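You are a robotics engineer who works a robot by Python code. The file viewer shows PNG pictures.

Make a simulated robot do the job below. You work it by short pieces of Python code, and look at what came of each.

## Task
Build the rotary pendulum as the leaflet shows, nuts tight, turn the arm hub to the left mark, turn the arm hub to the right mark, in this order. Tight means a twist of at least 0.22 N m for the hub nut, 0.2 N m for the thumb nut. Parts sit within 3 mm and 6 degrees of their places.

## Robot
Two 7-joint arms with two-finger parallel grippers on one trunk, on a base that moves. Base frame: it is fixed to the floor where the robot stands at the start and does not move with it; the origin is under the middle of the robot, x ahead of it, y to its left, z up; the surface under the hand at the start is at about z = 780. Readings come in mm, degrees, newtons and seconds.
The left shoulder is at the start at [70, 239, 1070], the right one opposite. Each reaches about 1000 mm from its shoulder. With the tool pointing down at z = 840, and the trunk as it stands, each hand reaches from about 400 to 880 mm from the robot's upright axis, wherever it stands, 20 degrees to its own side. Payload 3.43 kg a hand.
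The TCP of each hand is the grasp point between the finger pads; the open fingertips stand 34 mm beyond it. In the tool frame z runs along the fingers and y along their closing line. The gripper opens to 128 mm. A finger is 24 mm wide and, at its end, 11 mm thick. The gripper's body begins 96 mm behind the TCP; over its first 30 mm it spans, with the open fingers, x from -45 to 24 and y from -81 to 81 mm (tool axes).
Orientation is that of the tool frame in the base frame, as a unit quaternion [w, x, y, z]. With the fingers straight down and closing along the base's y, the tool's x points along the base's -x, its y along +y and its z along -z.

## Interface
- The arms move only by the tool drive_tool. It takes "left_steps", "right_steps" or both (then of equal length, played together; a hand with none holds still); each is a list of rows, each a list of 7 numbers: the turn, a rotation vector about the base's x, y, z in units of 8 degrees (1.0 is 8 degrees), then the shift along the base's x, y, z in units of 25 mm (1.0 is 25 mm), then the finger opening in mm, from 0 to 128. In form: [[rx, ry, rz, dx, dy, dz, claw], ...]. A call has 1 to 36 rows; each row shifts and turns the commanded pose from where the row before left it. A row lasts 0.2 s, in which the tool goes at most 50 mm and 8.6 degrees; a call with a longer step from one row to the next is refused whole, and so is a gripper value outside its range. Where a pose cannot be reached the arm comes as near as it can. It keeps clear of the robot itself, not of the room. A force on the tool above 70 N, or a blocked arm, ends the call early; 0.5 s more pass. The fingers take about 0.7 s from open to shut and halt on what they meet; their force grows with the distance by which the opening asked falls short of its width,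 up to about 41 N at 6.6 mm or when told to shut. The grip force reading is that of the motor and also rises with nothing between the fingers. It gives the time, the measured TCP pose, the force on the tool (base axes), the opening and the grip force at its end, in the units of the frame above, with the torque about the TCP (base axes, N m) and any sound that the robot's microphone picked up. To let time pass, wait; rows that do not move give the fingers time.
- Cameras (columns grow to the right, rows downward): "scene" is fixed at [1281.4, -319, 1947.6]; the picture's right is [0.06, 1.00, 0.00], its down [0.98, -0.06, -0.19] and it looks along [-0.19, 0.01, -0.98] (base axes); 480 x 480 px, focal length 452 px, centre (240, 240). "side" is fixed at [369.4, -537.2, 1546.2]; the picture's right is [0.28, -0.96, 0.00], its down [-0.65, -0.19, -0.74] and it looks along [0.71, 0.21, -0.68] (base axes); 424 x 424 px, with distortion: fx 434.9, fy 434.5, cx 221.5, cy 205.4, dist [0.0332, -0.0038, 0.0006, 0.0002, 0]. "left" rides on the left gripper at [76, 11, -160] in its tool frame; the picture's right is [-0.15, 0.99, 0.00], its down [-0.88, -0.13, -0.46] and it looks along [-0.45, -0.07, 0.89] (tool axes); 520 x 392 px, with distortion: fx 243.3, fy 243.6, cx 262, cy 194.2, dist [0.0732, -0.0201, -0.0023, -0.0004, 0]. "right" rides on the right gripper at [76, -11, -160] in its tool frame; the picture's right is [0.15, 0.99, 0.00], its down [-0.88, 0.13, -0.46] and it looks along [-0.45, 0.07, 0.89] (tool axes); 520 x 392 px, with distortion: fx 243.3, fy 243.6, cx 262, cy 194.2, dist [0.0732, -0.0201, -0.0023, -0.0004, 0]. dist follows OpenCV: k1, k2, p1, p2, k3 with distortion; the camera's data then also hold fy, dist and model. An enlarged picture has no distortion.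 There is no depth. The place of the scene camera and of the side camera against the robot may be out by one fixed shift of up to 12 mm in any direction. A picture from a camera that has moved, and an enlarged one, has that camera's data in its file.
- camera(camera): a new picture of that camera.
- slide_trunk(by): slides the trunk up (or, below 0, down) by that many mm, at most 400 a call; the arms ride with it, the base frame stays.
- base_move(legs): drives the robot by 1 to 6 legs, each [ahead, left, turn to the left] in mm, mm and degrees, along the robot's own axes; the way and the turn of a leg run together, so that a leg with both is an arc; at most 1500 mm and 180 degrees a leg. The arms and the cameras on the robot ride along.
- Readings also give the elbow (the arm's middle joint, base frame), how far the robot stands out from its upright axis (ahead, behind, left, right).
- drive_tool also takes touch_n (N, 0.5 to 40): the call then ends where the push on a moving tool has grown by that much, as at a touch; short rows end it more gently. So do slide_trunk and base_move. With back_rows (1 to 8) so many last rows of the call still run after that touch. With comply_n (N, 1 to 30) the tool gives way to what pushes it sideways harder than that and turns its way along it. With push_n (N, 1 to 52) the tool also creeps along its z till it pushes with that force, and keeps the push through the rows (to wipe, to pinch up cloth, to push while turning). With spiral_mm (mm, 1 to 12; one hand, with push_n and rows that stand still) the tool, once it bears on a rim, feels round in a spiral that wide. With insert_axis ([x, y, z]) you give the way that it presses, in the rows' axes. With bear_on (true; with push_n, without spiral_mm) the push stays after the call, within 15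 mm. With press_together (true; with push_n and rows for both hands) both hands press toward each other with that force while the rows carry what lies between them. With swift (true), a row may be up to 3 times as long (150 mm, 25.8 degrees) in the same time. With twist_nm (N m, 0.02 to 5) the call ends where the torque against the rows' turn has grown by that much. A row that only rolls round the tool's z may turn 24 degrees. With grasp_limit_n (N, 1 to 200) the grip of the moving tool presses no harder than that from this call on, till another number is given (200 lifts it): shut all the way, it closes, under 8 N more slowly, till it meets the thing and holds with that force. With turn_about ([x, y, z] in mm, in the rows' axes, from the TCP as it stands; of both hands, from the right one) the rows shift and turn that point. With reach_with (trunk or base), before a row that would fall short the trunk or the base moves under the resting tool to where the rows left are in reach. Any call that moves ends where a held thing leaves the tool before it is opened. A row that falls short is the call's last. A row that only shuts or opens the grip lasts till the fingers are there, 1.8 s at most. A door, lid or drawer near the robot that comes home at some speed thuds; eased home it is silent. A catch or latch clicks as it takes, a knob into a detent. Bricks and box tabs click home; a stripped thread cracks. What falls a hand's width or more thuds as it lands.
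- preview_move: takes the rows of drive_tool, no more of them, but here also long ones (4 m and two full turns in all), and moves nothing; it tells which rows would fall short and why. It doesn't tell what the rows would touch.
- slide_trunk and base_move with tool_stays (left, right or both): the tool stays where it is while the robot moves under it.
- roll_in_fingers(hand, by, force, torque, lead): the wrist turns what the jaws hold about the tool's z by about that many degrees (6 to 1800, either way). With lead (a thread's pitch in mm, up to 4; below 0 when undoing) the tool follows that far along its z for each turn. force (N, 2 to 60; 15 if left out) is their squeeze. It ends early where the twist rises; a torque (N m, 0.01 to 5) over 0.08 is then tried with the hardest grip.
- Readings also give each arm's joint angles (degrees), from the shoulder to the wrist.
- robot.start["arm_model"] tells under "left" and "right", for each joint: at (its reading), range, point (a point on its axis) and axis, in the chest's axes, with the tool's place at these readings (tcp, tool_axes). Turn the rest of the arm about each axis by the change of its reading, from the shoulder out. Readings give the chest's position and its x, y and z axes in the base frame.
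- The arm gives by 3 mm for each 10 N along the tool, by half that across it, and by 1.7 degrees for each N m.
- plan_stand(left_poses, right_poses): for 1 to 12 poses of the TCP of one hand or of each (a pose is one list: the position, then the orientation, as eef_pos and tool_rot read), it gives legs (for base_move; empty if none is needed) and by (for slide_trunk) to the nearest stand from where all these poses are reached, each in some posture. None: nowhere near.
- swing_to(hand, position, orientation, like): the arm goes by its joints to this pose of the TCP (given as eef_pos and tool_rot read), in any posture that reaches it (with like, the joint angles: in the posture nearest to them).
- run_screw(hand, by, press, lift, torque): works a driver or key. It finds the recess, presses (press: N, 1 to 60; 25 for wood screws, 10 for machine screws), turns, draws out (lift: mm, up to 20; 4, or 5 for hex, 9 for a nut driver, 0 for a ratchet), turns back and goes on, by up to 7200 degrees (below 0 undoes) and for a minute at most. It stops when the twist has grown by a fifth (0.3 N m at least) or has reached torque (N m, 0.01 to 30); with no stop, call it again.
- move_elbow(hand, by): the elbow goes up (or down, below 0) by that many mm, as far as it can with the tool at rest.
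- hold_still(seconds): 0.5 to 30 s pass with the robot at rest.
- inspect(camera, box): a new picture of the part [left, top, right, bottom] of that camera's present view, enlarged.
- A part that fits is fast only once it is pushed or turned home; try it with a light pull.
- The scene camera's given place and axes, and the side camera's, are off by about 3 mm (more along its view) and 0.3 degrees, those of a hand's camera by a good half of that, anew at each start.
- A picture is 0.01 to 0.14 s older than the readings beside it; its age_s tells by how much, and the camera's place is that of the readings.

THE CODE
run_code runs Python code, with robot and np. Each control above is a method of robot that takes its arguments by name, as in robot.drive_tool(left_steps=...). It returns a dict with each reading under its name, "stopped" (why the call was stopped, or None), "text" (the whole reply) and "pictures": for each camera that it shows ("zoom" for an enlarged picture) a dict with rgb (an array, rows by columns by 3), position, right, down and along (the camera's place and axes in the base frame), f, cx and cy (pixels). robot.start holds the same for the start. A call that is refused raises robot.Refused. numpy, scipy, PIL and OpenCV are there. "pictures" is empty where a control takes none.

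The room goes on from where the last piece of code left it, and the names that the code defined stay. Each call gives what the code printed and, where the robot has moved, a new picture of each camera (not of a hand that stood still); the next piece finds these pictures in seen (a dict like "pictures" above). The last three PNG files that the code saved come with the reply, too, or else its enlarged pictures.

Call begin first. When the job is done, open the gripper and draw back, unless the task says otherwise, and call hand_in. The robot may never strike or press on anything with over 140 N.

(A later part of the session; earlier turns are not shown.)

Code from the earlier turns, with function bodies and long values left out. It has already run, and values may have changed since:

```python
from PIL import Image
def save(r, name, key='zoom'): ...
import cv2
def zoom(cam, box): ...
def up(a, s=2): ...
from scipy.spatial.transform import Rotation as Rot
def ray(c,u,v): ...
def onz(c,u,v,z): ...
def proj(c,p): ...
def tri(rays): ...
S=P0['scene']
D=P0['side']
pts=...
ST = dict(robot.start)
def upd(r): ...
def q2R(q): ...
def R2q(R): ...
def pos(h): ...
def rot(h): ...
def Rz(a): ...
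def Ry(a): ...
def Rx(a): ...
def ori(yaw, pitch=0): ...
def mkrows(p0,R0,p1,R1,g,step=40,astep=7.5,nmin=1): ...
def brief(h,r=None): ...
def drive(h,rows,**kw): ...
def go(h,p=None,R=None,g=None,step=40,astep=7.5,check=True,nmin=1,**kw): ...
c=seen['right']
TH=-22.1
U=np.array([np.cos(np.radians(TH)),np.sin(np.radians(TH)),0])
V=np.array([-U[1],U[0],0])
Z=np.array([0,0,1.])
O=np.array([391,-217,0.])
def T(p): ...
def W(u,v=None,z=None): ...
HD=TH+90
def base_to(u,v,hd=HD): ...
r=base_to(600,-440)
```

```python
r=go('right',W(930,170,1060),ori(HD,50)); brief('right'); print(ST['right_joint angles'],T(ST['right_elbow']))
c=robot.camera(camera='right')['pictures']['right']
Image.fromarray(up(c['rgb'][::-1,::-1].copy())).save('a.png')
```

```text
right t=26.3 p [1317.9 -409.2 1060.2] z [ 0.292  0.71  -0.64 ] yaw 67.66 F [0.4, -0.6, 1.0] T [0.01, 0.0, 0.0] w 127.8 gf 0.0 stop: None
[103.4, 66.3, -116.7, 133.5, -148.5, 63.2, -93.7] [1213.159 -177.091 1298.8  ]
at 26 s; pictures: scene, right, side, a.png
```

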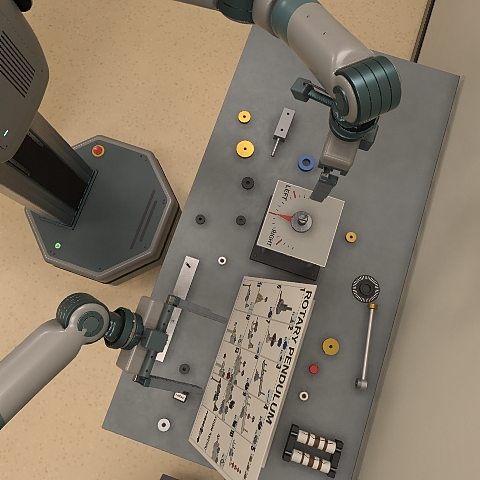

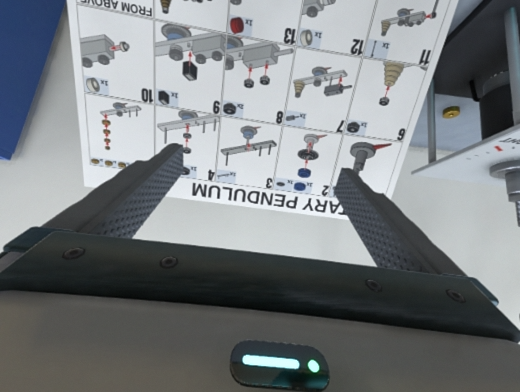

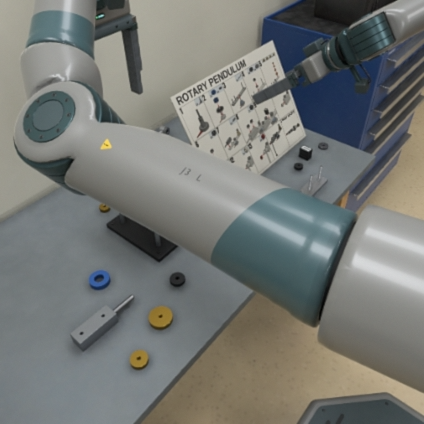

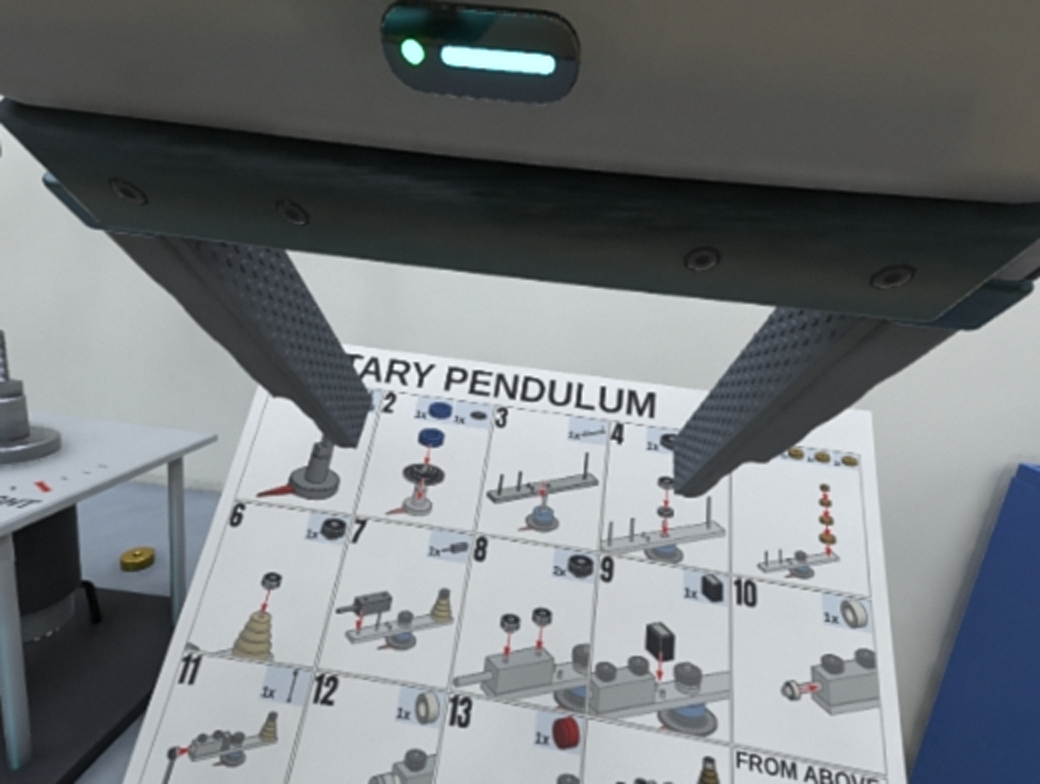

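```python
r=go('right',W(945,130,1030),ori(HD,32)); brief('right')
def ortho(cam,org,ex,ey,w,h,s=4,tile=None,zoomf=4):
    """org: world point of top-left; ex,ey: world unit vectors of picture right/down; w,h in mm; s px/mm"""
    c=robot.camera(camera=cam)['pictures'][cam]; H,Wd=c['rgb'].shape[:2]
    out=np.zeros((int(h*s),int(w*s),3),np.uint8); tile=tile or max(w,h)
    for y0 in np.arange(0,h,tile):
        for x0 in np.arange(0,w,tile):
            x1=min(w,x0+tile);y1=min(h,y0+tile)
            cs=proj(c,[org+a*ex+b*ey for a in(x0,x1) for b in(y0,y1)])
            l,t=np.maximum(cs.min(0)-3,0);rr,b=np.minimum(cs.max(0)+3,[Wd,H])
            if rr-l<8 or b-t<8: continue
            z=zoom(cam,[int(l),int(t),int(np.ceil(rr)),int(np.ceil(b))])
            xs=np.arange(int(x0*s),int(x1*s));ys=np.arange(int(y0*s),int(y1*s))
            X,Y=np.meshgrid(xs/s,ys/s);P=org+X[...,None]*ex+Y[...,None]*ey
            uv=proj(z,P.reshape(-1,3)).reshape(*X.shape,2).astype(np.float32)-0.5
            out[ys[0]:ys[-1]+1,xs[0]:xs[-1]+1]=cv2.remap(z['rgb'],uv[...,0],uv[...,1],cv2.INTER_CUBIC)
    return out
ey=W(0,207,795)-W(0,355,1055);ey/=np.linalg.norm(ey)
LO=W(730,355,1055)
im=ortho('right',LO,U,ey,430,320,s=5,tile=80)
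Image.fromarray(im[550:,:1100]).save('a.png');Image.fromarray(im[550:,1050:]).save('b.png');Image.fromarray(im[150:700,350:]).save('c.png')
```

```text
right t=27.4 p [1314.4 -451.  1029.6] z [ 0.195  0.491 -0.849] yaw 68.09 F [0.2, -0.5, -0.3] T [0.01, 0.0, -0.01] w 127.8 gf 0.0 stop: None
at 27 s; pictures: scene, right, side, a.png, b.png, c.png
```

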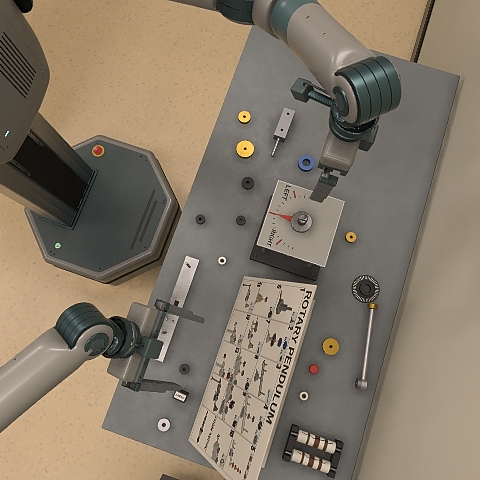

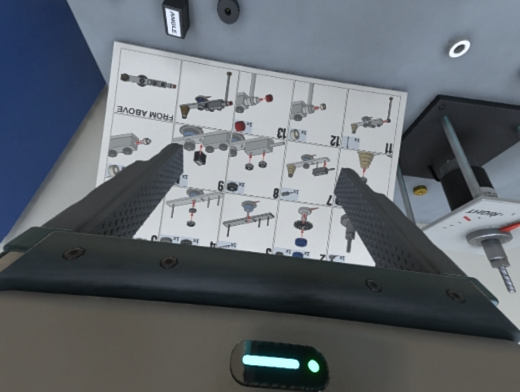

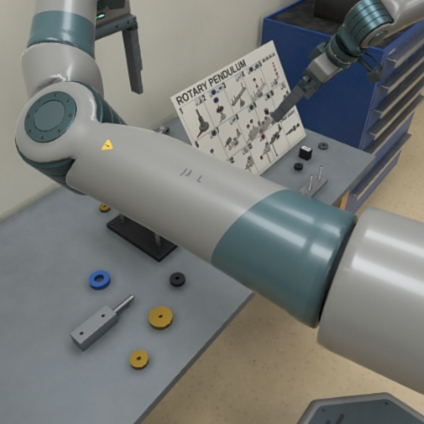

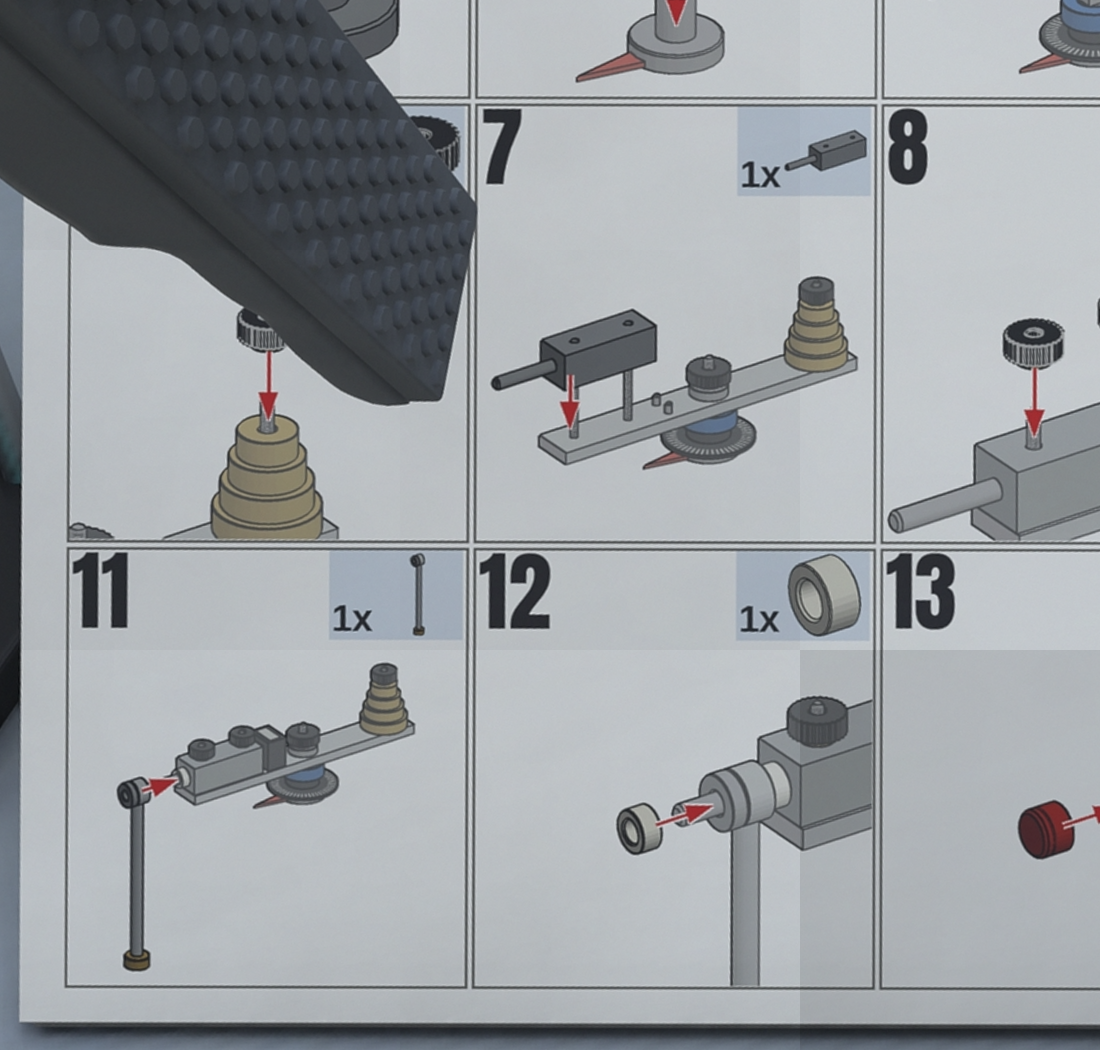

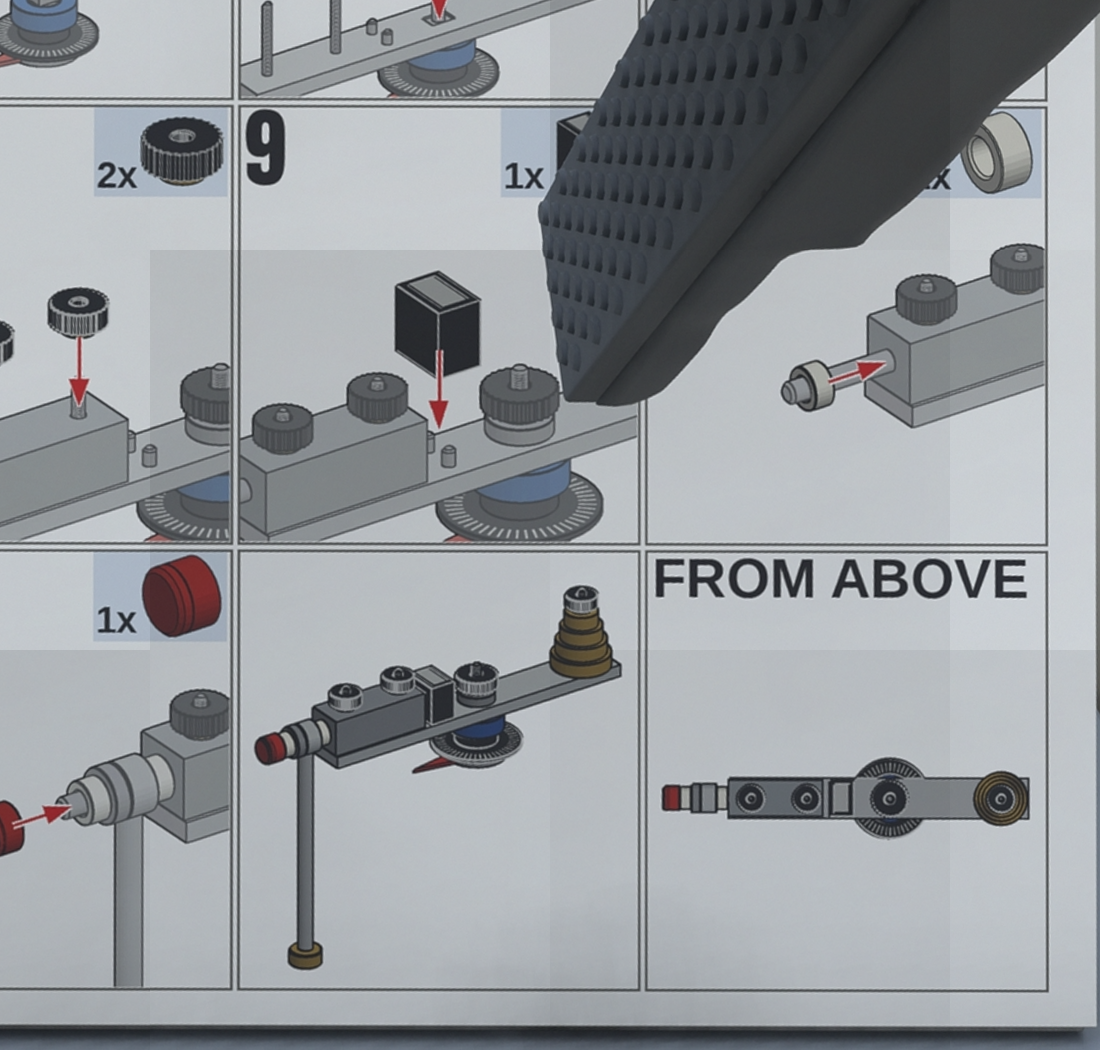

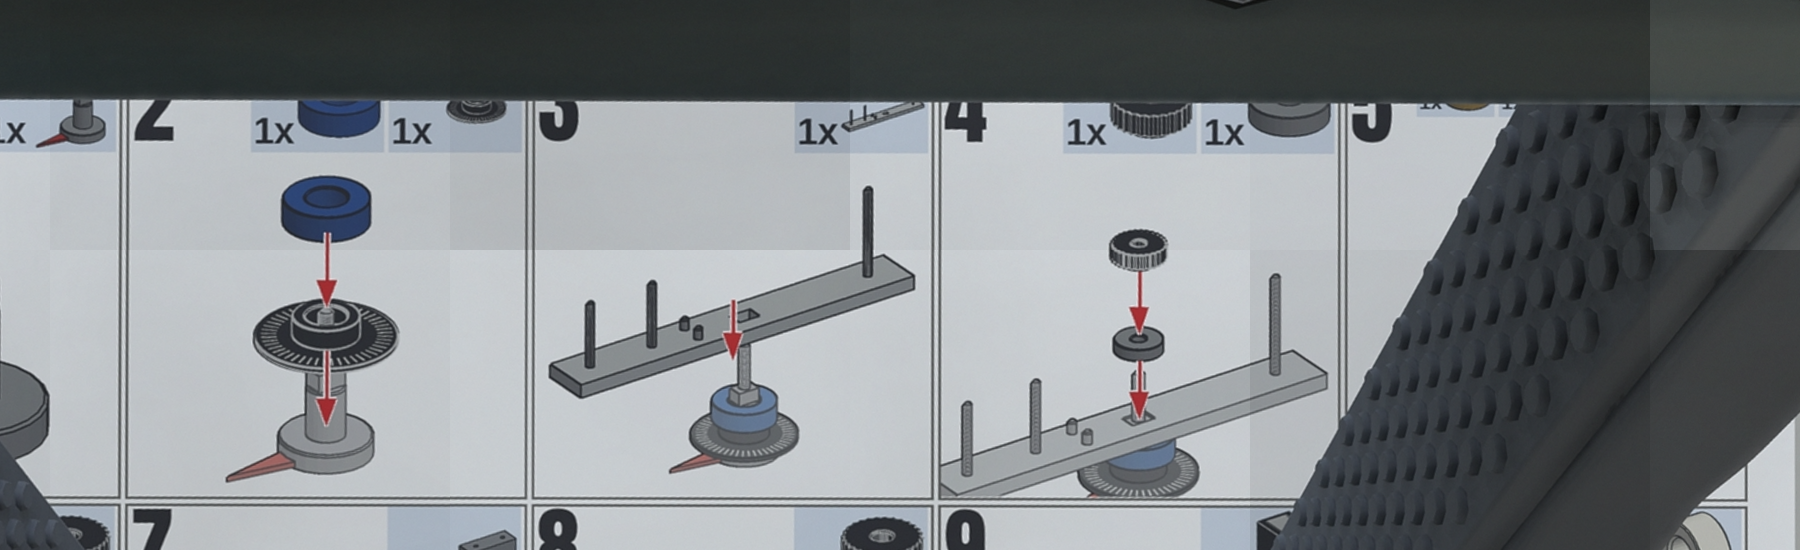

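```python
r=go('right',W(900,50,1100),ori(HD,0)); brief('right')
r=go('left',W(600,293,1110),ori(HD,0)); brief('left'); print(ST['left_joint angles'],T(ST['left_elbow']))
def shot(cam): return robot.camera(camera=cam)['pictures'][cam]
def zat(cam,p,rad,c=None):
    """enlarged picture round world point p, half-height rad mm"""
    c=c or shot(cam); H,Wd=c['rgb'].shape[:2]
    uv=proj(c,p); d=(np.array(p)-c['position'])@c['along']
    hh=max(rad/d*c['f'],H/12); hw=hh*Wd/H
    l=int(np.clip(uv[0]-hw,0,max(0,Wd-2*hw))); t=int(np.clip(uv[1]-hh,0,max(0,H-2*hh)))
    return zoom(cam,[l,t,min(Wd,int(l+2*hw)),min(H,int(t+2*hh))])
def show(z,name='a.png',s=2,pts=None,flip=False):
    im=up(z['rgb'],s).copy()
    for P in (pts or []):
        for q in np.atleast_2d(proj(z,P)): cv2.circle(im,(int((q[0]*s-0.5)*16),int((q[1]*s-0.5)*16)),16,(255,0,255),-1,cv2.LINE_AA,4)
    if flip: im=im[::-1,::-1].copy()
    Image.fromarray(im).save(name)
z=zat('left',W(600,293,1000),35); show(z,'a.png'); print({k:v for k,v in z.items() if k!='rgb'})
z=zat('left',W(600,270,960),95); show(z,'b.png')
```

```text
right t=29.1 p [1246.1 -510.7 1101.2] z [-0.001 -0.003 -1.   ] yaw 67.83 F [-0.6, 0.2, -0.2] T [-0.01, 0.0, 0.02] w 127.8 gf 0.1 stop: None
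left t=31.0 p [1056.2 -171.3 1111.3] z [-0.002 -0.001 -1.   ] yaw 67.57 F [0.4, 0.0, -0.3] T [-0.02, 0.02, 0.0] w 128.1 gf 0.1 stop: None
[89.6, 3.7, -72.2, 57.0, 79.6, -104.5, 51.8] [ 361.268   61.863 1271.8  ]
{'position': array([1018.1, -236.7, 1270.2]), 'right': array([-0.859,  0.511,  0.002]), 'down': array([0.457, 0.765, 0.454]), 'along': array([ 0.23 ,  0.391, -0.891]), 'f': 1474.7, 'cx': 265.8, 'cy': 493.7, 'age_s': 0.033}
at 31 s; pictures: scene, right, left, side, a.png, b.png
```

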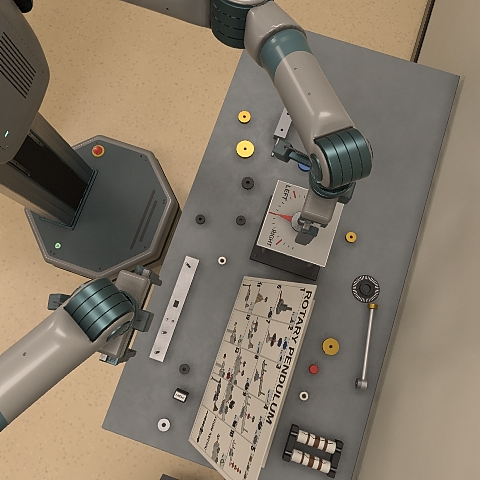

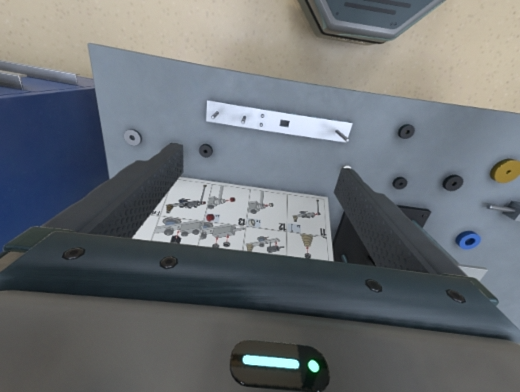

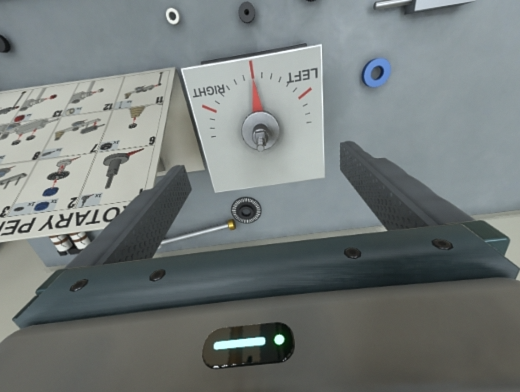

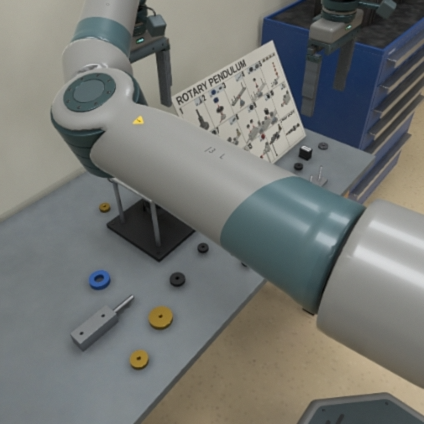

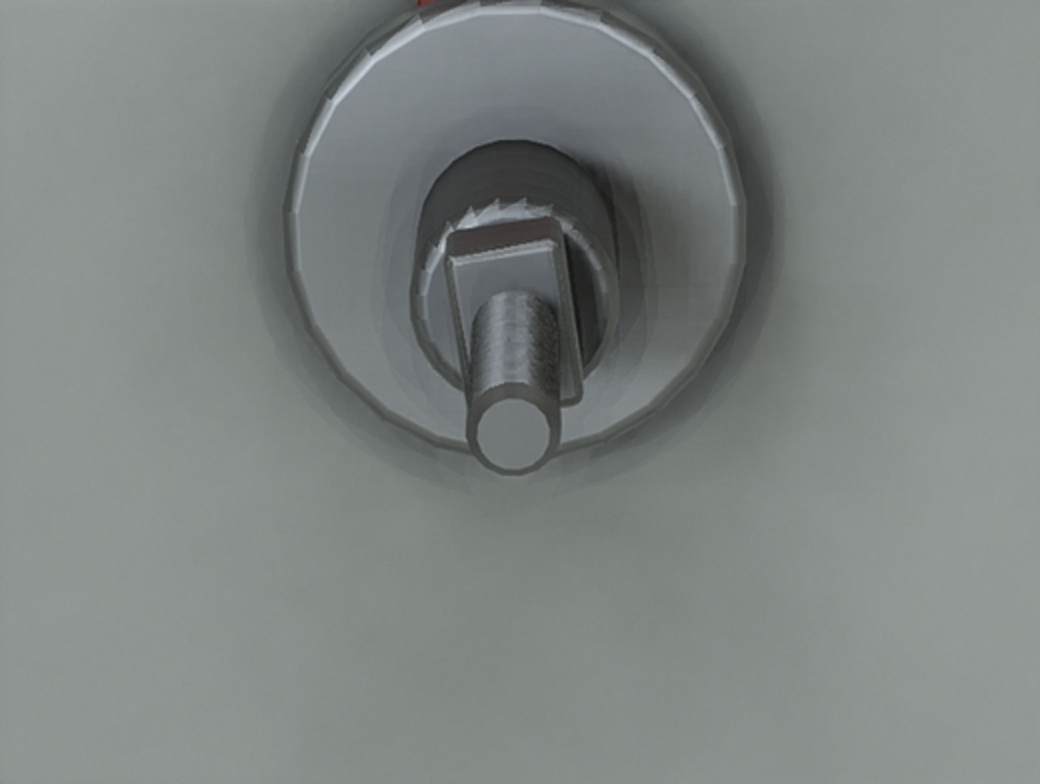

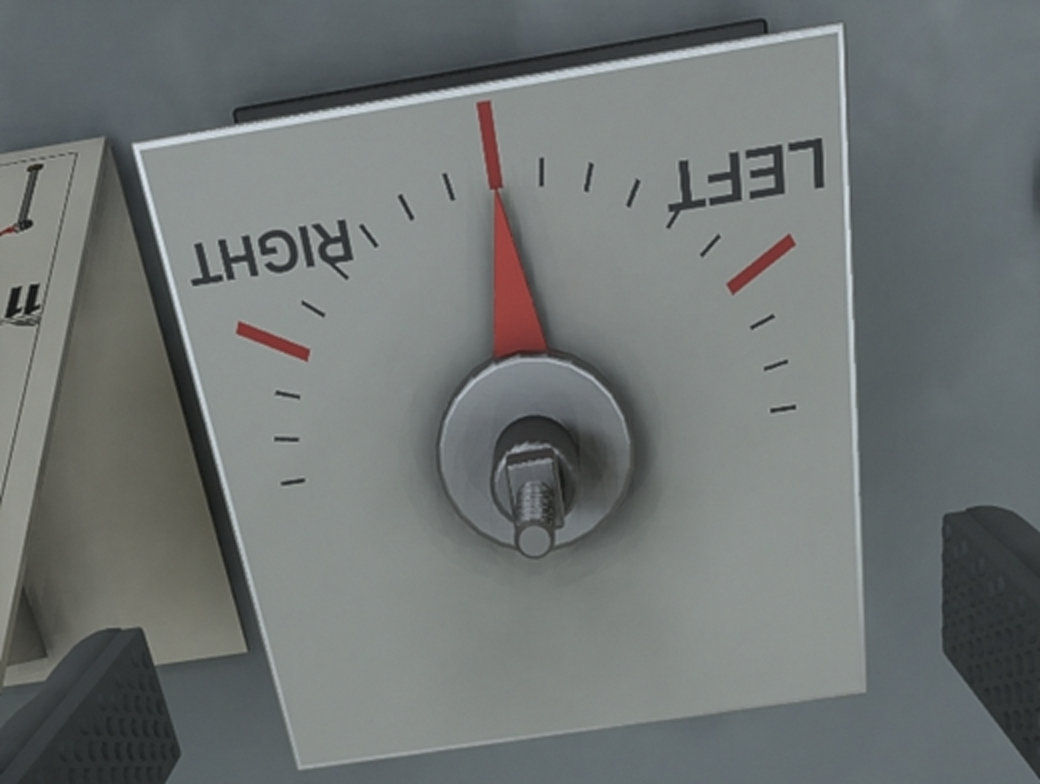

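```python
CAL=[]
def calview(h):
    z=zat(h,W(600,262,955),62)
    CAL.append(dict(h=h,z=z,p=pos(h),R=rot(h),j=ST[h+'_joint angles']))
calview('left')
for (u,v,zz,yaw,pit) in [(600,270,1100,0,0),(600,270,1160,0,0),(580,280,1110,-45,0),(580,290,1110,-80,0),(600,270,1110,35,0),(600,250,1110,0,0),(590,220,1090,0,20),(570,215,1070,-20,25),(530,260,1070,-60,20),(600,270,1110,-20,0)]:
    try:
        go('left',W(u,v,zz),ori(HD+yaw,pit)); calview('left'); print(T(pos('left'))-[u,v,zz],np.degrees(Rot.from_matrix(rot('left')@ori(HD+yaw,pit).T).as_rotvec()),ST['left_joint angles'])
    except RuntimeError as e: print(e)
im=np.vstack([np.hstack([cv2.resize(CAL[min(i*4+j,len(CAL)-1)]['z']['rgb'],(390,294)) for j in range(4)]) for i in range(3)]); Image.fromarray(im).save('a.png')
```

```text
[ 1.941  0.542 -0.9  ] [0.126 0.223 0.243] [88.8, 6.1, -73.4, 64.3, 81.4, -104.2, 57.5]
[-2.567 -0.317  1.3  ] [-0.126 -0.223  0.179] [94.6, 6.3, -76.2, 62.8, 87.4, -104.4, 57.2]
[-0.186 -0.419 -1.1  ] [ 0.023 -0.112 -0.168] [90.6, 8.6, -78.1, 64.2, 85.1, -100.6, 10.1]
[ 0.537  0.56  -0.9  ] [-0.318  0.264  0.166] [90.8, 7.1, -78.1, 60.2, 84.8, -100.9, -26.8]
[0.323 1.072 2.3  ] [ 0.321  0.77  -0.148] [91.0, 6.7, -77.8, 64.7, 84.8, -101.9, 92.7]
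[-0.593 -2.721 -1.5  ] [-0.19  -0.128  0.084] [89.9, 8.8, -77.0, 71.0, 85.7, -102.0, 62.1]
[-1.24   3.529 -1.5  ] [ 0.02   0.046 -0.253] [87.9, 16.6, -80.7, 97.4, 69.2, -95.1, 78.1]
[ 0.53  -3.191  1.2  ] [-0.319 -0.172  0.116] [85.9, 24.4, -81.8, 106.5, 66.2, -85.1, 61.8]
[0.63  0.365 0.1  ] [ 0.16  -0.085 -0.184] [84.9, 27.9, -79.2, 89.5, 84.7, -78.1, 0.9]
[ 0.496 -0.153  1.9  ] [-0.302  0.116  0.258] [93.3, 7.2, -82.3, 64.4, 89.5, -98.7, 37.9]
at 48 s; pictures: scene, left, side, a.png
```

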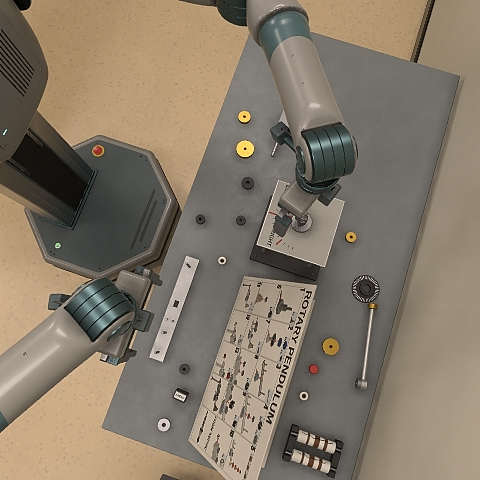

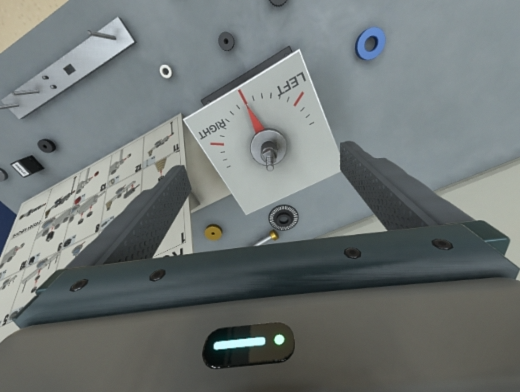

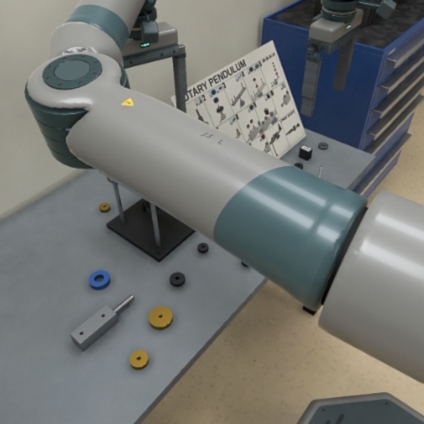

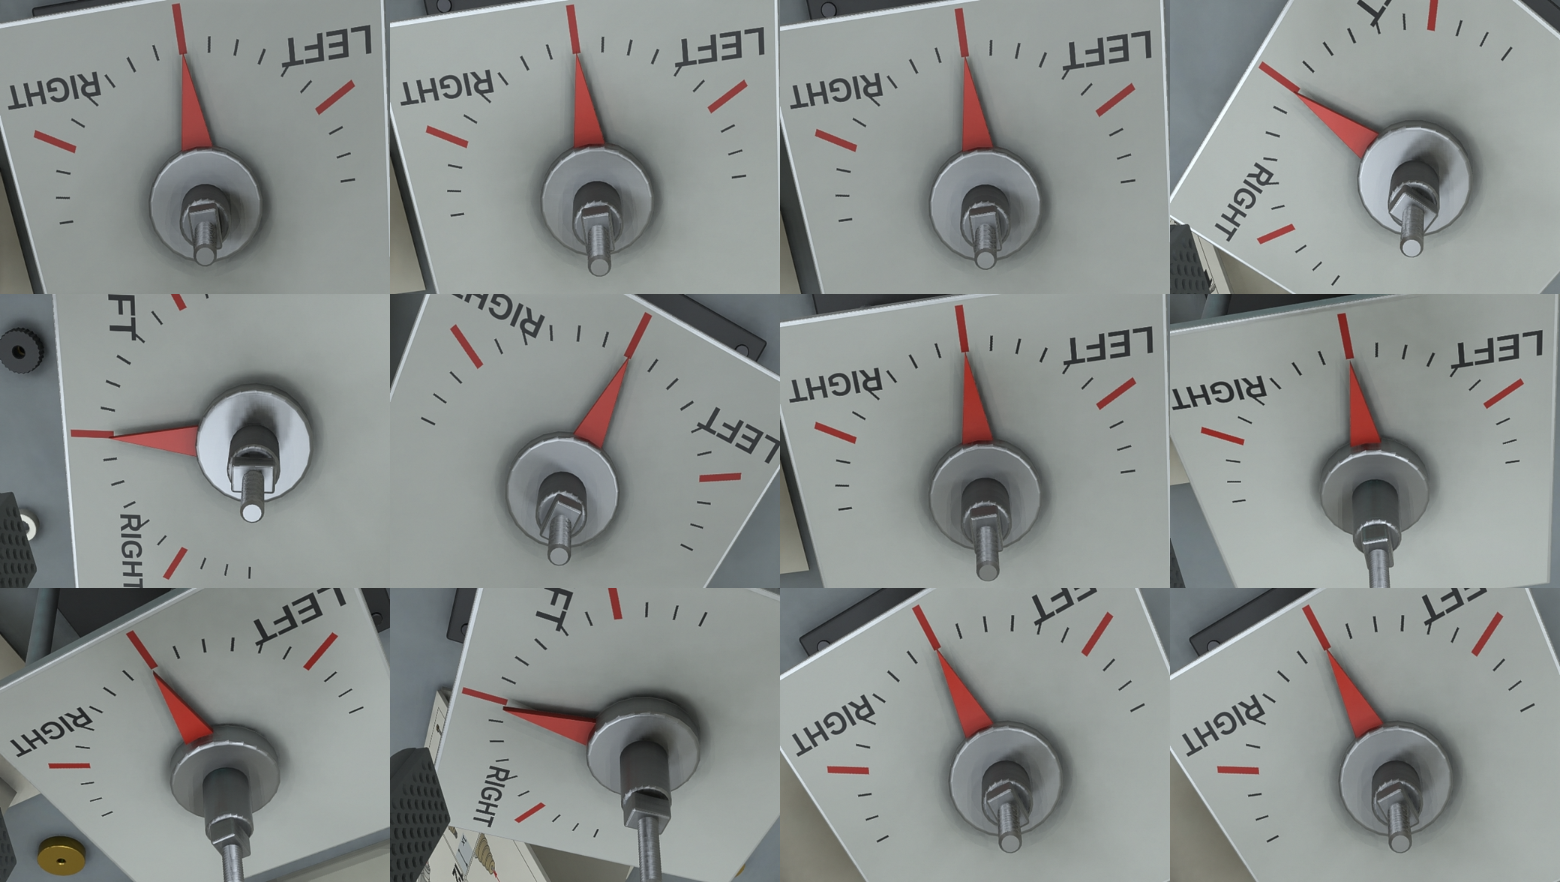

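```python
from scipy.optimize import least_squares
from scipy import ndimage as ndi
def blobs(z):
    g=z['rgb'].astype(np.float32)[...,1]
    g=cv2.GaussianBlur(g,(0,0),0.6)
    bg=cv2.morphologyEx(cv2.GaussianBlur(g,(0,0),1.0),cv2.MORPH_CLOSE,cv2.getStructuringElement(cv2.MORPH_ELLIPSE,(11,11)))
    bg=cv2.GaussianBlur(bg,(0,0),1.5)
    d=(bg-g)/np.maximum(bg,20)
    lab,n=ndi.label(d>0.17); out=[]
    for i,sl in enumerate(ndi.find_objects(lab)):
        m=lab==i+1
        if m.sum()<8 or m.sum()>400: continue
        if sl[0].start<2 or sl[1].start<2 or sl[0].stop>g.shape[0]-2 or sl[1].stop>g.shape[1]-2: continue
        m=ndi.binary_dilation(m,iterations=1); ys,xs=np.nonzero(m); w=np.clip(d[ys,xs]-0.05,0,None)
        cx=(xs*w).sum()/w.sum(); cy=(ys*w).sum()/w.sum()
        C=np.cov(np.stack([xs,ys]),aweights=w+1e-9); ev,evec=np.linalg.eigh(C)
        L=np.sqrt(3*ev[1])*evec[:,1]
        out.append((cx+0.5,cy+0.5,L[0],L[1],np.sqrt(12*ev[0])))
    return np.array(out)
def tickcands(z,zp):
    out=[]
    for cx,cy,lx,ly,wd in blobs(z):
        a=T(onz(z,cx-lx,cy-ly,zp));b=T(onz(z,cx+lx,cy+ly,zp));m=T(onz(z,cx,cy,zp))
        out.append((cx,cy,m[0],m[1],np.linalg.norm(a-b),wd))
    return np.array(out)
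for k in (0,4,8):
    tc=tickcands(CAL[k]['z'],955)
    d=tc[:,2:4]-[600,293]; rr=np.hypot(*d.T); an=np.degrees(np.arctan2(d[:,0],-d[:,1]))
    o=np.argsort(an); print(np.c_[an,rr,tc[:,4:]][o][(rr[o]>52)&(rr[o]<68)])
```

```text
[[-83.133  61.844   6.106   3.281]
 [-73.463  63.002   5.951   3.016]
 [-63.931  64.406   5.999   3.234]
 [-45.214  66.465   5.972   3.275]
 [-27.06   67.86    5.895   3.857]
 [ -2.362  55.277   2.66    1.891]
 [ 26.519  67.885   5.745   3.564]
 [ 44.673  66.358   5.997   3.235]
 [ 63.239  64.194   6.002   3.172]
 [ 72.842  62.913   5.985   2.968]
 [ 82.517  61.636   5.968   3.2  ]]
[[-47.047  67.216   5.964   3.337]
 [-28.925  67.906   5.914   3.738]
 [  7.107  67.53    5.722   3.324]
 [ 16.254  67.005   5.883   3.317]
 [ 25.444  66.129   5.758   3.288]
 [ 44.116  64.275   5.996   2.98 ]
 [ 63.311  62.002   5.964   3.001]
 [ 73.275  60.785   5.828   2.857]
 [ 83.293  59.571   5.882   3.1  ]]
[[-81.783  63.907   6.109   2.649]
 [-72.526  65.241   5.9     2.55 ]
 [-63.405  66.783   5.932   2.816]
 [ 42.234  65.96    5.99    2.505]
 [ 60.793  62.956   5.981   2.41 ]
 [ 70.488  61.111   5.838   2.278]
 [ 80.335  59.483   5.882   2.452]]
at 48 s; pictures: none, as the robot has not moved
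```

```python
TA=np.array([-90,-80,-70,-50,-30,-20,-10,10,20,30,50,70,80,90.])
DIAL=dict(u=600.,v=285.,z=955.,a=0.,R=61.)
def tickpts(D,ang):
    a=np.radians(np.array(ang)+D['a']); 
    return np.array([W(D['u']+D['R']*np.sin(x),D['v']-D['R']*np.cos(x),D['z']) for x in a])
def matchticks(z,D,tol=1.2):
    tc=tickcands(z,D['z']); tc=tc[(tc[:,4]>5.2)&(tc[:,4]<6.8)]
    M=np.array([T(p)[:2] for p in tickpts(D,TA)])
    best=None
    for i in range(len(tc)):
        for j in range(len(M)):
            s=tc[i,2:4]-M[j]
            if np.linalg.norm(s)>7: continue
            dd=np.linalg.norm(tc[:,None,2:4]-s-M[None],axis=2); sc=np.clip(tol+0.5-dd.min(1),0,None).sum()
            if best is None or sc>best[0]: best=(sc,s,dd)
    if best is None: return np.zeros(0),np.zeros((0,2))
    dd=best[2]; ok=dd.min(1)<tol+0.5
    return TA[dd.argmin(1)[ok]],tc[ok,:2]
for v in CAL: v['ang'],v['uv']=matchticks(v['z'],DIAL); print(len(v['ang']),end=' ')
def camRt(c): return np.stack([c['right'],c['down'],c['along']],1).astype(float),np.array(c['position'],float)
def orthon(R):
    u,s,vt=np.linalg.svd(R); return u@vt
HE0={}
for h in('left',):
    Rs=[v['R'].T@camRt(v['z'])[0] for v in CAL if v['h']==h]; ts=[v['R'].T@(camRt(v['z'])[1]-v['p']) for v in CAL if v['h']==h]
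    HE0[h]=(orthon(np.mean(Rs,0)),np.mean(ts,0)); print(HE0[h],np.std(ts,0))
def pj(Rc,tc,z,P):
    X=(P-tc)@Rc; return X[:,:2]/X[:,2:]*z['f']+[z['cx'],z['cy']]
def rv(x): return Rot.from_rotvec(np.radians(x)).as_matrix()
def BA(views,sp=1.0,sr=0.15):
    hs=sorted(set(v['h'] for v in views))
    def unpack(x):
        D=dict(zip('uvzaR',x[:5])); he={h:x[5+6*i:11+6*i] for i,h in enumerate(hs)}; return D,he,x[5+6*len(hs):].reshape(-1,6)
    def f(x):
        D,he,dv=unpack(x); out=[]
        for v,e in zip(views,dv):
            R0,t0=HE0[v['h']]; k=he[v['h']]
            Rt=rv(e[3:])@v['R']; pt=v['p']+e[:3]
            Rc=Rt@rv(k[3:])@R0; tc=pt+Rt@(t0+k[:3])
            out+= [((pj(Rc,tc,v['z'],tickpts(D,v['ang']))-v['uv'])/0.1).ravel(), e[:3]/sp, e[3:]/sr]
        for h in hs: out+=[he[h][:3]/2,he[h][3:]/0.2]
        return np.concatenate(out)
    x0=np.r_[[DIAL[k] for k in 'uvzaR'],np.zeros(6*len(hs)+6*len(views))]
    s=least_squares(f,x0,loss='soft_l1',f_scale=2); D,he,dv=unpack(s.x)
    sd=np.sqrt(np.diag(np.linalg.inv(s.jac.T@s.jac)))
    print('rms',np.sqrt(np.mean(s.fun**2)),D,he,'sd',sd[:5+6*len(hs)]); return D,he,dv
D1,he,dv=BA(CAL)
cmd=[(600,293,1110),(600,270,1100),(600,270,1160),(580,280,1110),(580,290,1110),(600,270,1110),(600,250,1110),(590,220,1090),(570,215,1070),(530,260,1070),(600,270,1110)]
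acc=np.zeros(3)
for k,(v,e) in enumerate(zip(CAL,dv)):
    if k: acc=acc+np.array(cmd[k])-T(CAL[k-1]['p'])
    print(e,' true-cmd',T(v['p']+e[:3])-T(CAL[0]['p'])-acc)
```

```text
14 14 14 14 11 14 14 14 14 14 14 (array([[-0.146, -0.881, -0.451],
       [ 0.989, -0.13 , -0.066],
       [-0.   , -0.455,  0.89 ]]), array([  76.48 ,   11.341, -159.478])) [1.001 1.323 0.7  ]
rms 1.7036668750738937 {'u': np.float64(600.6751482443152), 'v': np.float64(288.56920811222744), 'z': np.float64(955.366267278687), 'a': np.float64(-0.39033842960061466), 'R': np.float64(61.56397149395434)} {'left': array([-2.556, -0.06 , -1.238,  0.07 , -0.261,  0.123])} sd [0.607 0.599 1.723 0.174 0.451 0.997 0.708 1.954 0.058 0.058 0.17 ]
[ 0.371 -0.009 -0.173 -0.025 -0.083  0.022]  true-cmd [ 0.347  0.131 -0.173]
[-0.864  0.296  0.61  -0.034 -0.123 -0.03 ]  true-cmd [ 1.029  0.491 -0.29 ]
[ 0.836 -0.007 -0.671 -0.001 -0.127 -0.011]  true-cmd [ 0.151  0.532 -0.271]
[ 0.273  0.126  0.148  0.311 -0.084 -0.145]  true-cmd [-0.606  0.026 -0.552]
[ 0.108 -0.254  0.87   0.22   0.08   0.138]  true-cmd [-0.079  0.172 -0.73 ]
[-0.712  0.09  -0.331 -0.07  -0.294 -0.037]  true-cmd [-0.646  1.253  0.369]
[ 0.604  0.556  0.515 -0.044 -0.049 -0.004]  true-cmd [-0.195 -0.54  -0.285]
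[-0.028 -0.923  0.384 -0.146 -0.055 -0.022]  true-cmd [-1.464  1.381 -1.916]
[ 0.092  0.016 -0.405  0.138 -0.063  0.055]  true-cmd [-1.175 -0.895 -1.505]
[-0.088 -0.088 -0.415  0.262  0.017  0.076]  true-cmd [-0.674 -0.694 -1.415]
[-0.633  0.133 -0.48   0.071 -0.018 -0.053]  true-cmd [-0.764 -0.847  0.42 ]
at 48 s; pictures: none, as the robot has not moved
```

```python
R0,t0=HE0['left']
acc=np.zeros(3)
for k,(v,e) in enumerate(zip(CAL,dv)):
    if k: acc=acc+np.array(cmd[k])-T(CAL[k-1]['p'])
    Rc,tc=camRt(v['z']); Rt=orthon(Rc@R0.T); pt=tc-Rt@t0
    print('cam-read',pt-v['p'],np.degrees(Rot.from_matrix(Rt@v['R'].T).as_rotvec()),' cam-cmd',T(pt)-T(CAL[0]['p'])-acc, 'read-cmd',T(v['p'])-T(CAL[0]['p'])-acc)
print(repr(ST['left_eef_pos']),repr(ST['left_tool_rot']),repr(CAL[0]['z']['position']),repr(CAL[0]['z']['right'].tolist()))
for i in range(3):
    r=upd(robot.hold_still(seconds=0.5)); c=shot('left'); print(r['left_eef_pos'],r['left_tool_rot'],c['position'],r['left_joint angles'],r['chest position'])
for i in range(4):
    r=drive('left',[[0,0,0,0,0,0,128]]); c=shot('left'); print(r['left_eef_pos'],r['left_tool_rot'],c['position'],r['left_joint angles'],r['chest position'])
```

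```text
cam-read [ 1.088  0.9   -0.724] [0.029 0.058 0.043]  cam-cmd [ 0.669  1.243 -0.724] read-cmd [0. 0. 0.]
cam-read [-2.258 -0.318  0.25 ] [ 0.002  0.106 -0.05 ]  cam-cmd [-0.031 -0.603 -0.65 ] read-cmd [ 1.941  0.542 -0.9  ]
cam-read [ 0.782 -0.162 -0.436] [ 0.101 -0.026 -0.013]  cam-cmd [ 0.16   0.368 -0.036] read-cmd [-0.626  0.225  0.4  ]
cam-read [1.238 0.1   0.719] [ 0.06  -0.017 -0.169]  cam-cmd [0.298 0.364 0.019] read-cmd [-0.812 -0.194 -0.7  ]
cam-read [ 0.813 -2.221  0.696] [0.004 0.035 0.131]  cam-cmd [ 1.315 -1.386 -0.904] read-cmd [-0.274  0.366 -1.6  ]
cam-read [-2.442 -0.484  0.142] [ 0.226 -0.126  0.022]  cam-cmd [-2.032  0.071  0.842] read-cmd [0.048 1.438 0.7  ]
cam-read [0.707 0.736 0.338] [-0.094  0.062 -0.034]  cam-cmd [-0.166 -0.335 -0.462] read-cmd [-0.545 -1.283 -0.8  ]
cam-read [-0.174 -0.747  0.468] [-0.215 -0.096 -0.026]  cam-cmd [-1.665  1.489 -1.832] read-cmd [-1.785  2.246 -2.3  ]
cam-read [-0.616 -0.298  0.292] [ 0.073 -0.005  0.027]  cam-cmd [-1.714 -1.453 -0.808] read-cmd [-1.255 -0.945 -1.1  ]
cam-read [-0.848 -0.73  -1.408] [0.056 0.053 0.076]  cam-cmd [-1.135 -1.575 -2.408] read-cmd [-0.625 -0.579 -1.   ]
cam-read [-1.069 -0.844 -1.159] [-0.031 -0.024 -0.023]  cam-cmd [-0.801 -1.917 -0.259] read-cmd [-0.129 -0.732  0.9  ]
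[1048.9, -192.9, 1111.9] [-0.002, -0.408, 0.913, -0.002] array([1018.1, -236.7, 1270.2]) [-0.8593, 0.5115, 0.0023]
[1049.8, -193.2, 1110.6] [-0.001, -0.408, 0.913, -0.002] [ 989.8 -241.3 1270.9] [93.3, 7.1, -82.3, 64.4, 89.5, -98.7, 37.9] [778.7, -842.7, 1270.5]
[1049.6, -193.1, 1110.6] [-0.001, -0.408, 0.913, -0.002] [ 989.6 -241.1 1270.8] [93.3, 7.1, -82.3, 64.4, 89.5, -98.7, 37.8] [778.6, -842.6, 1270.5]
[1049.5, -193.0, 1110.6] [-0.001, -0.408, 0.913, -0.002] [ 989.5 -241.1 1270.8] [93.3, 7.1, -82.3, 64.4, 89.5, -98.7, 37.8] [778.6, -842.6, 1270.5]
[1049.5, -193.0, 1110.6] [-0.001, -0.408, 0.913, -0.002] [ 989.5 -241.1 1270.8] [93.3, 7.1, -82.3, 64.4, 89.5, -98.7, 37.8] [778.6, -842.6, 1270.5]
[1049.5, -193.0, 1110.6] [-0.001, -0.408, 0.913, -0.002] [ 989.5 -241.1 1270.8] [93.3, 7.1, -82.3, 64.4, 89.5, -98.7, 37.8] [778.6, -842.6, 1270.5]
[1049.5, -193.0, 1110.6] [-0.001, -0.408, 0.913, -0.002] [ 989.5 -241.1 1270.8] [93.3, 7.1, -82.3, 64.4, 89.5, -98.7, 37.8] [778.6, -842.6, 1270.5]
[1049.6, -193.0, 1110.6] [-0.001, -0.408, 0.913, -0.002] [ 989.5 -241.1 1270.8] [93.3, 7.1, -82.3, 64.4, 89.5, -98.7, 37.8] [778.6, -842.6, 1270.5]
at 51 s; pictures: scene, side
```

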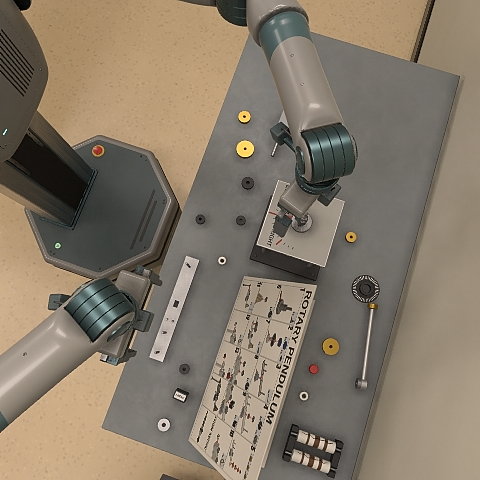

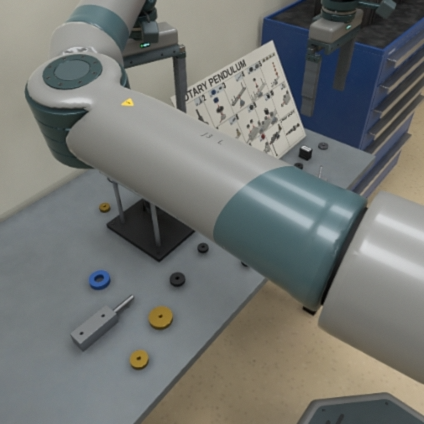

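```python
DIAL.update({k:float(v) for k,v in D1.items()})
box=[170,60,350,196]
zr=zoom('left',box); an0,uv0=matchticks(zr,DIAL)
def shift_seen():
    z=zoom('left',box); z2=dict(zr); z2['rgb']=z['rgb']; an,uv=matchticks(z2,DIAL)
    d=[T(onz(zr,*uv0[list(an0).index(a)],DIAL['z']))-T(onz(zr,*q,DIAL['z'])) for a,q in zip(an,uv) if a in an0]
    return np.mean(d,0)[:2],len(d)
tot=np.zeros(2)
for du,dv_ in [(0.5,0),(0.5,0),(0.5,0),(-0.5,0),(-0.5,0),(-0.5,0),(0,0.3),(0,0.3),(0,0.3),(0,-0.3),(0,-0.6),(5,0),(-5,0),(0,-10),(0,10)]:
    d=du*U+dv_*V; tot+=[du,dv_]
    drive('left',[[0,0,0,*map(float,d/25),128]]); a=shift_seen()[0]; upd(robot.hold_still(seconds=0.6)); print(tot,a,shift_seen(),T(pos('left')))
```

```text
[0.5 0. ] [0.196 0.907] (array([0.29 , 1.103]), 14) [ 600.58  271.5  1110.2 ]
[1. 0.] [0.915 0.492] (array([1.172, 0.238]), 14) [ 602.245  269.262 1112.1  ]
[1.5 0. ] [1.184 0.246] (array([1.166, 0.284]), 14) [ 602.207  269.355 1112.1  ]
[1. 0.] [1.165 0.291] (array([1.143, 0.292]), 14) [ 602.115  269.317 1112.1  ]
[0.5 0. ] [0.374 0.981] (array([0.311, 0.563]), 14) [ 600.621  270.869 1112.3  ]
[0. 0.] [0.315 0.514] (array([-0.114,  0.356]), 14) [ 599.303  270.658 1112.2  ]
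[0.  0.3] [-0.138  0.355] (array([-0.108,  0.367]), 14) [ 599.303  270.658 1112.2  ]
[0.  0.6] [-0.55   0.904] (array([-0.87 ,  1.149]), 14) [ 598.394  270.505 1110.9  ]
[0.  0.9] [-0.886  1.139] (array([-0.876,  1.142]), 14) [ 598.394  270.505 1110.9  ]
[0.  0.6] [-0.865  1.135] (array([-0.844,  1.137]), 14) [ 598.487  270.542 1110.9  ]
[ 0. -0.] [-0.929  0.148] (array([-0.977, -0.003]), 14) [ 599.715  270.177 1111.1  ]
[ 5. -0.] [-5.426 -1.962] (array([-5.648, -2.135]), 1) [ 603.516  271.181 1109.8  ]
[ 0. -0.] [-0.834  0.298] (array([-0.386,  0.371]), 14) [ 599.694  270.493 1110.8  ]
[  0. -10.] [-0.724 -8.465] (array([-0.793, -9.121]), 14) [ 599.204  261.336 1111.8  ]
[0. 0.] [-1.102 -0.473] (array([-1.099, -0.205]), 14) [ 598.921  269.208 1110.2  ]
at 67 s; pictures: scene, side, 183_zoom.png, 185_zoom.png, 187_zoom.png
```

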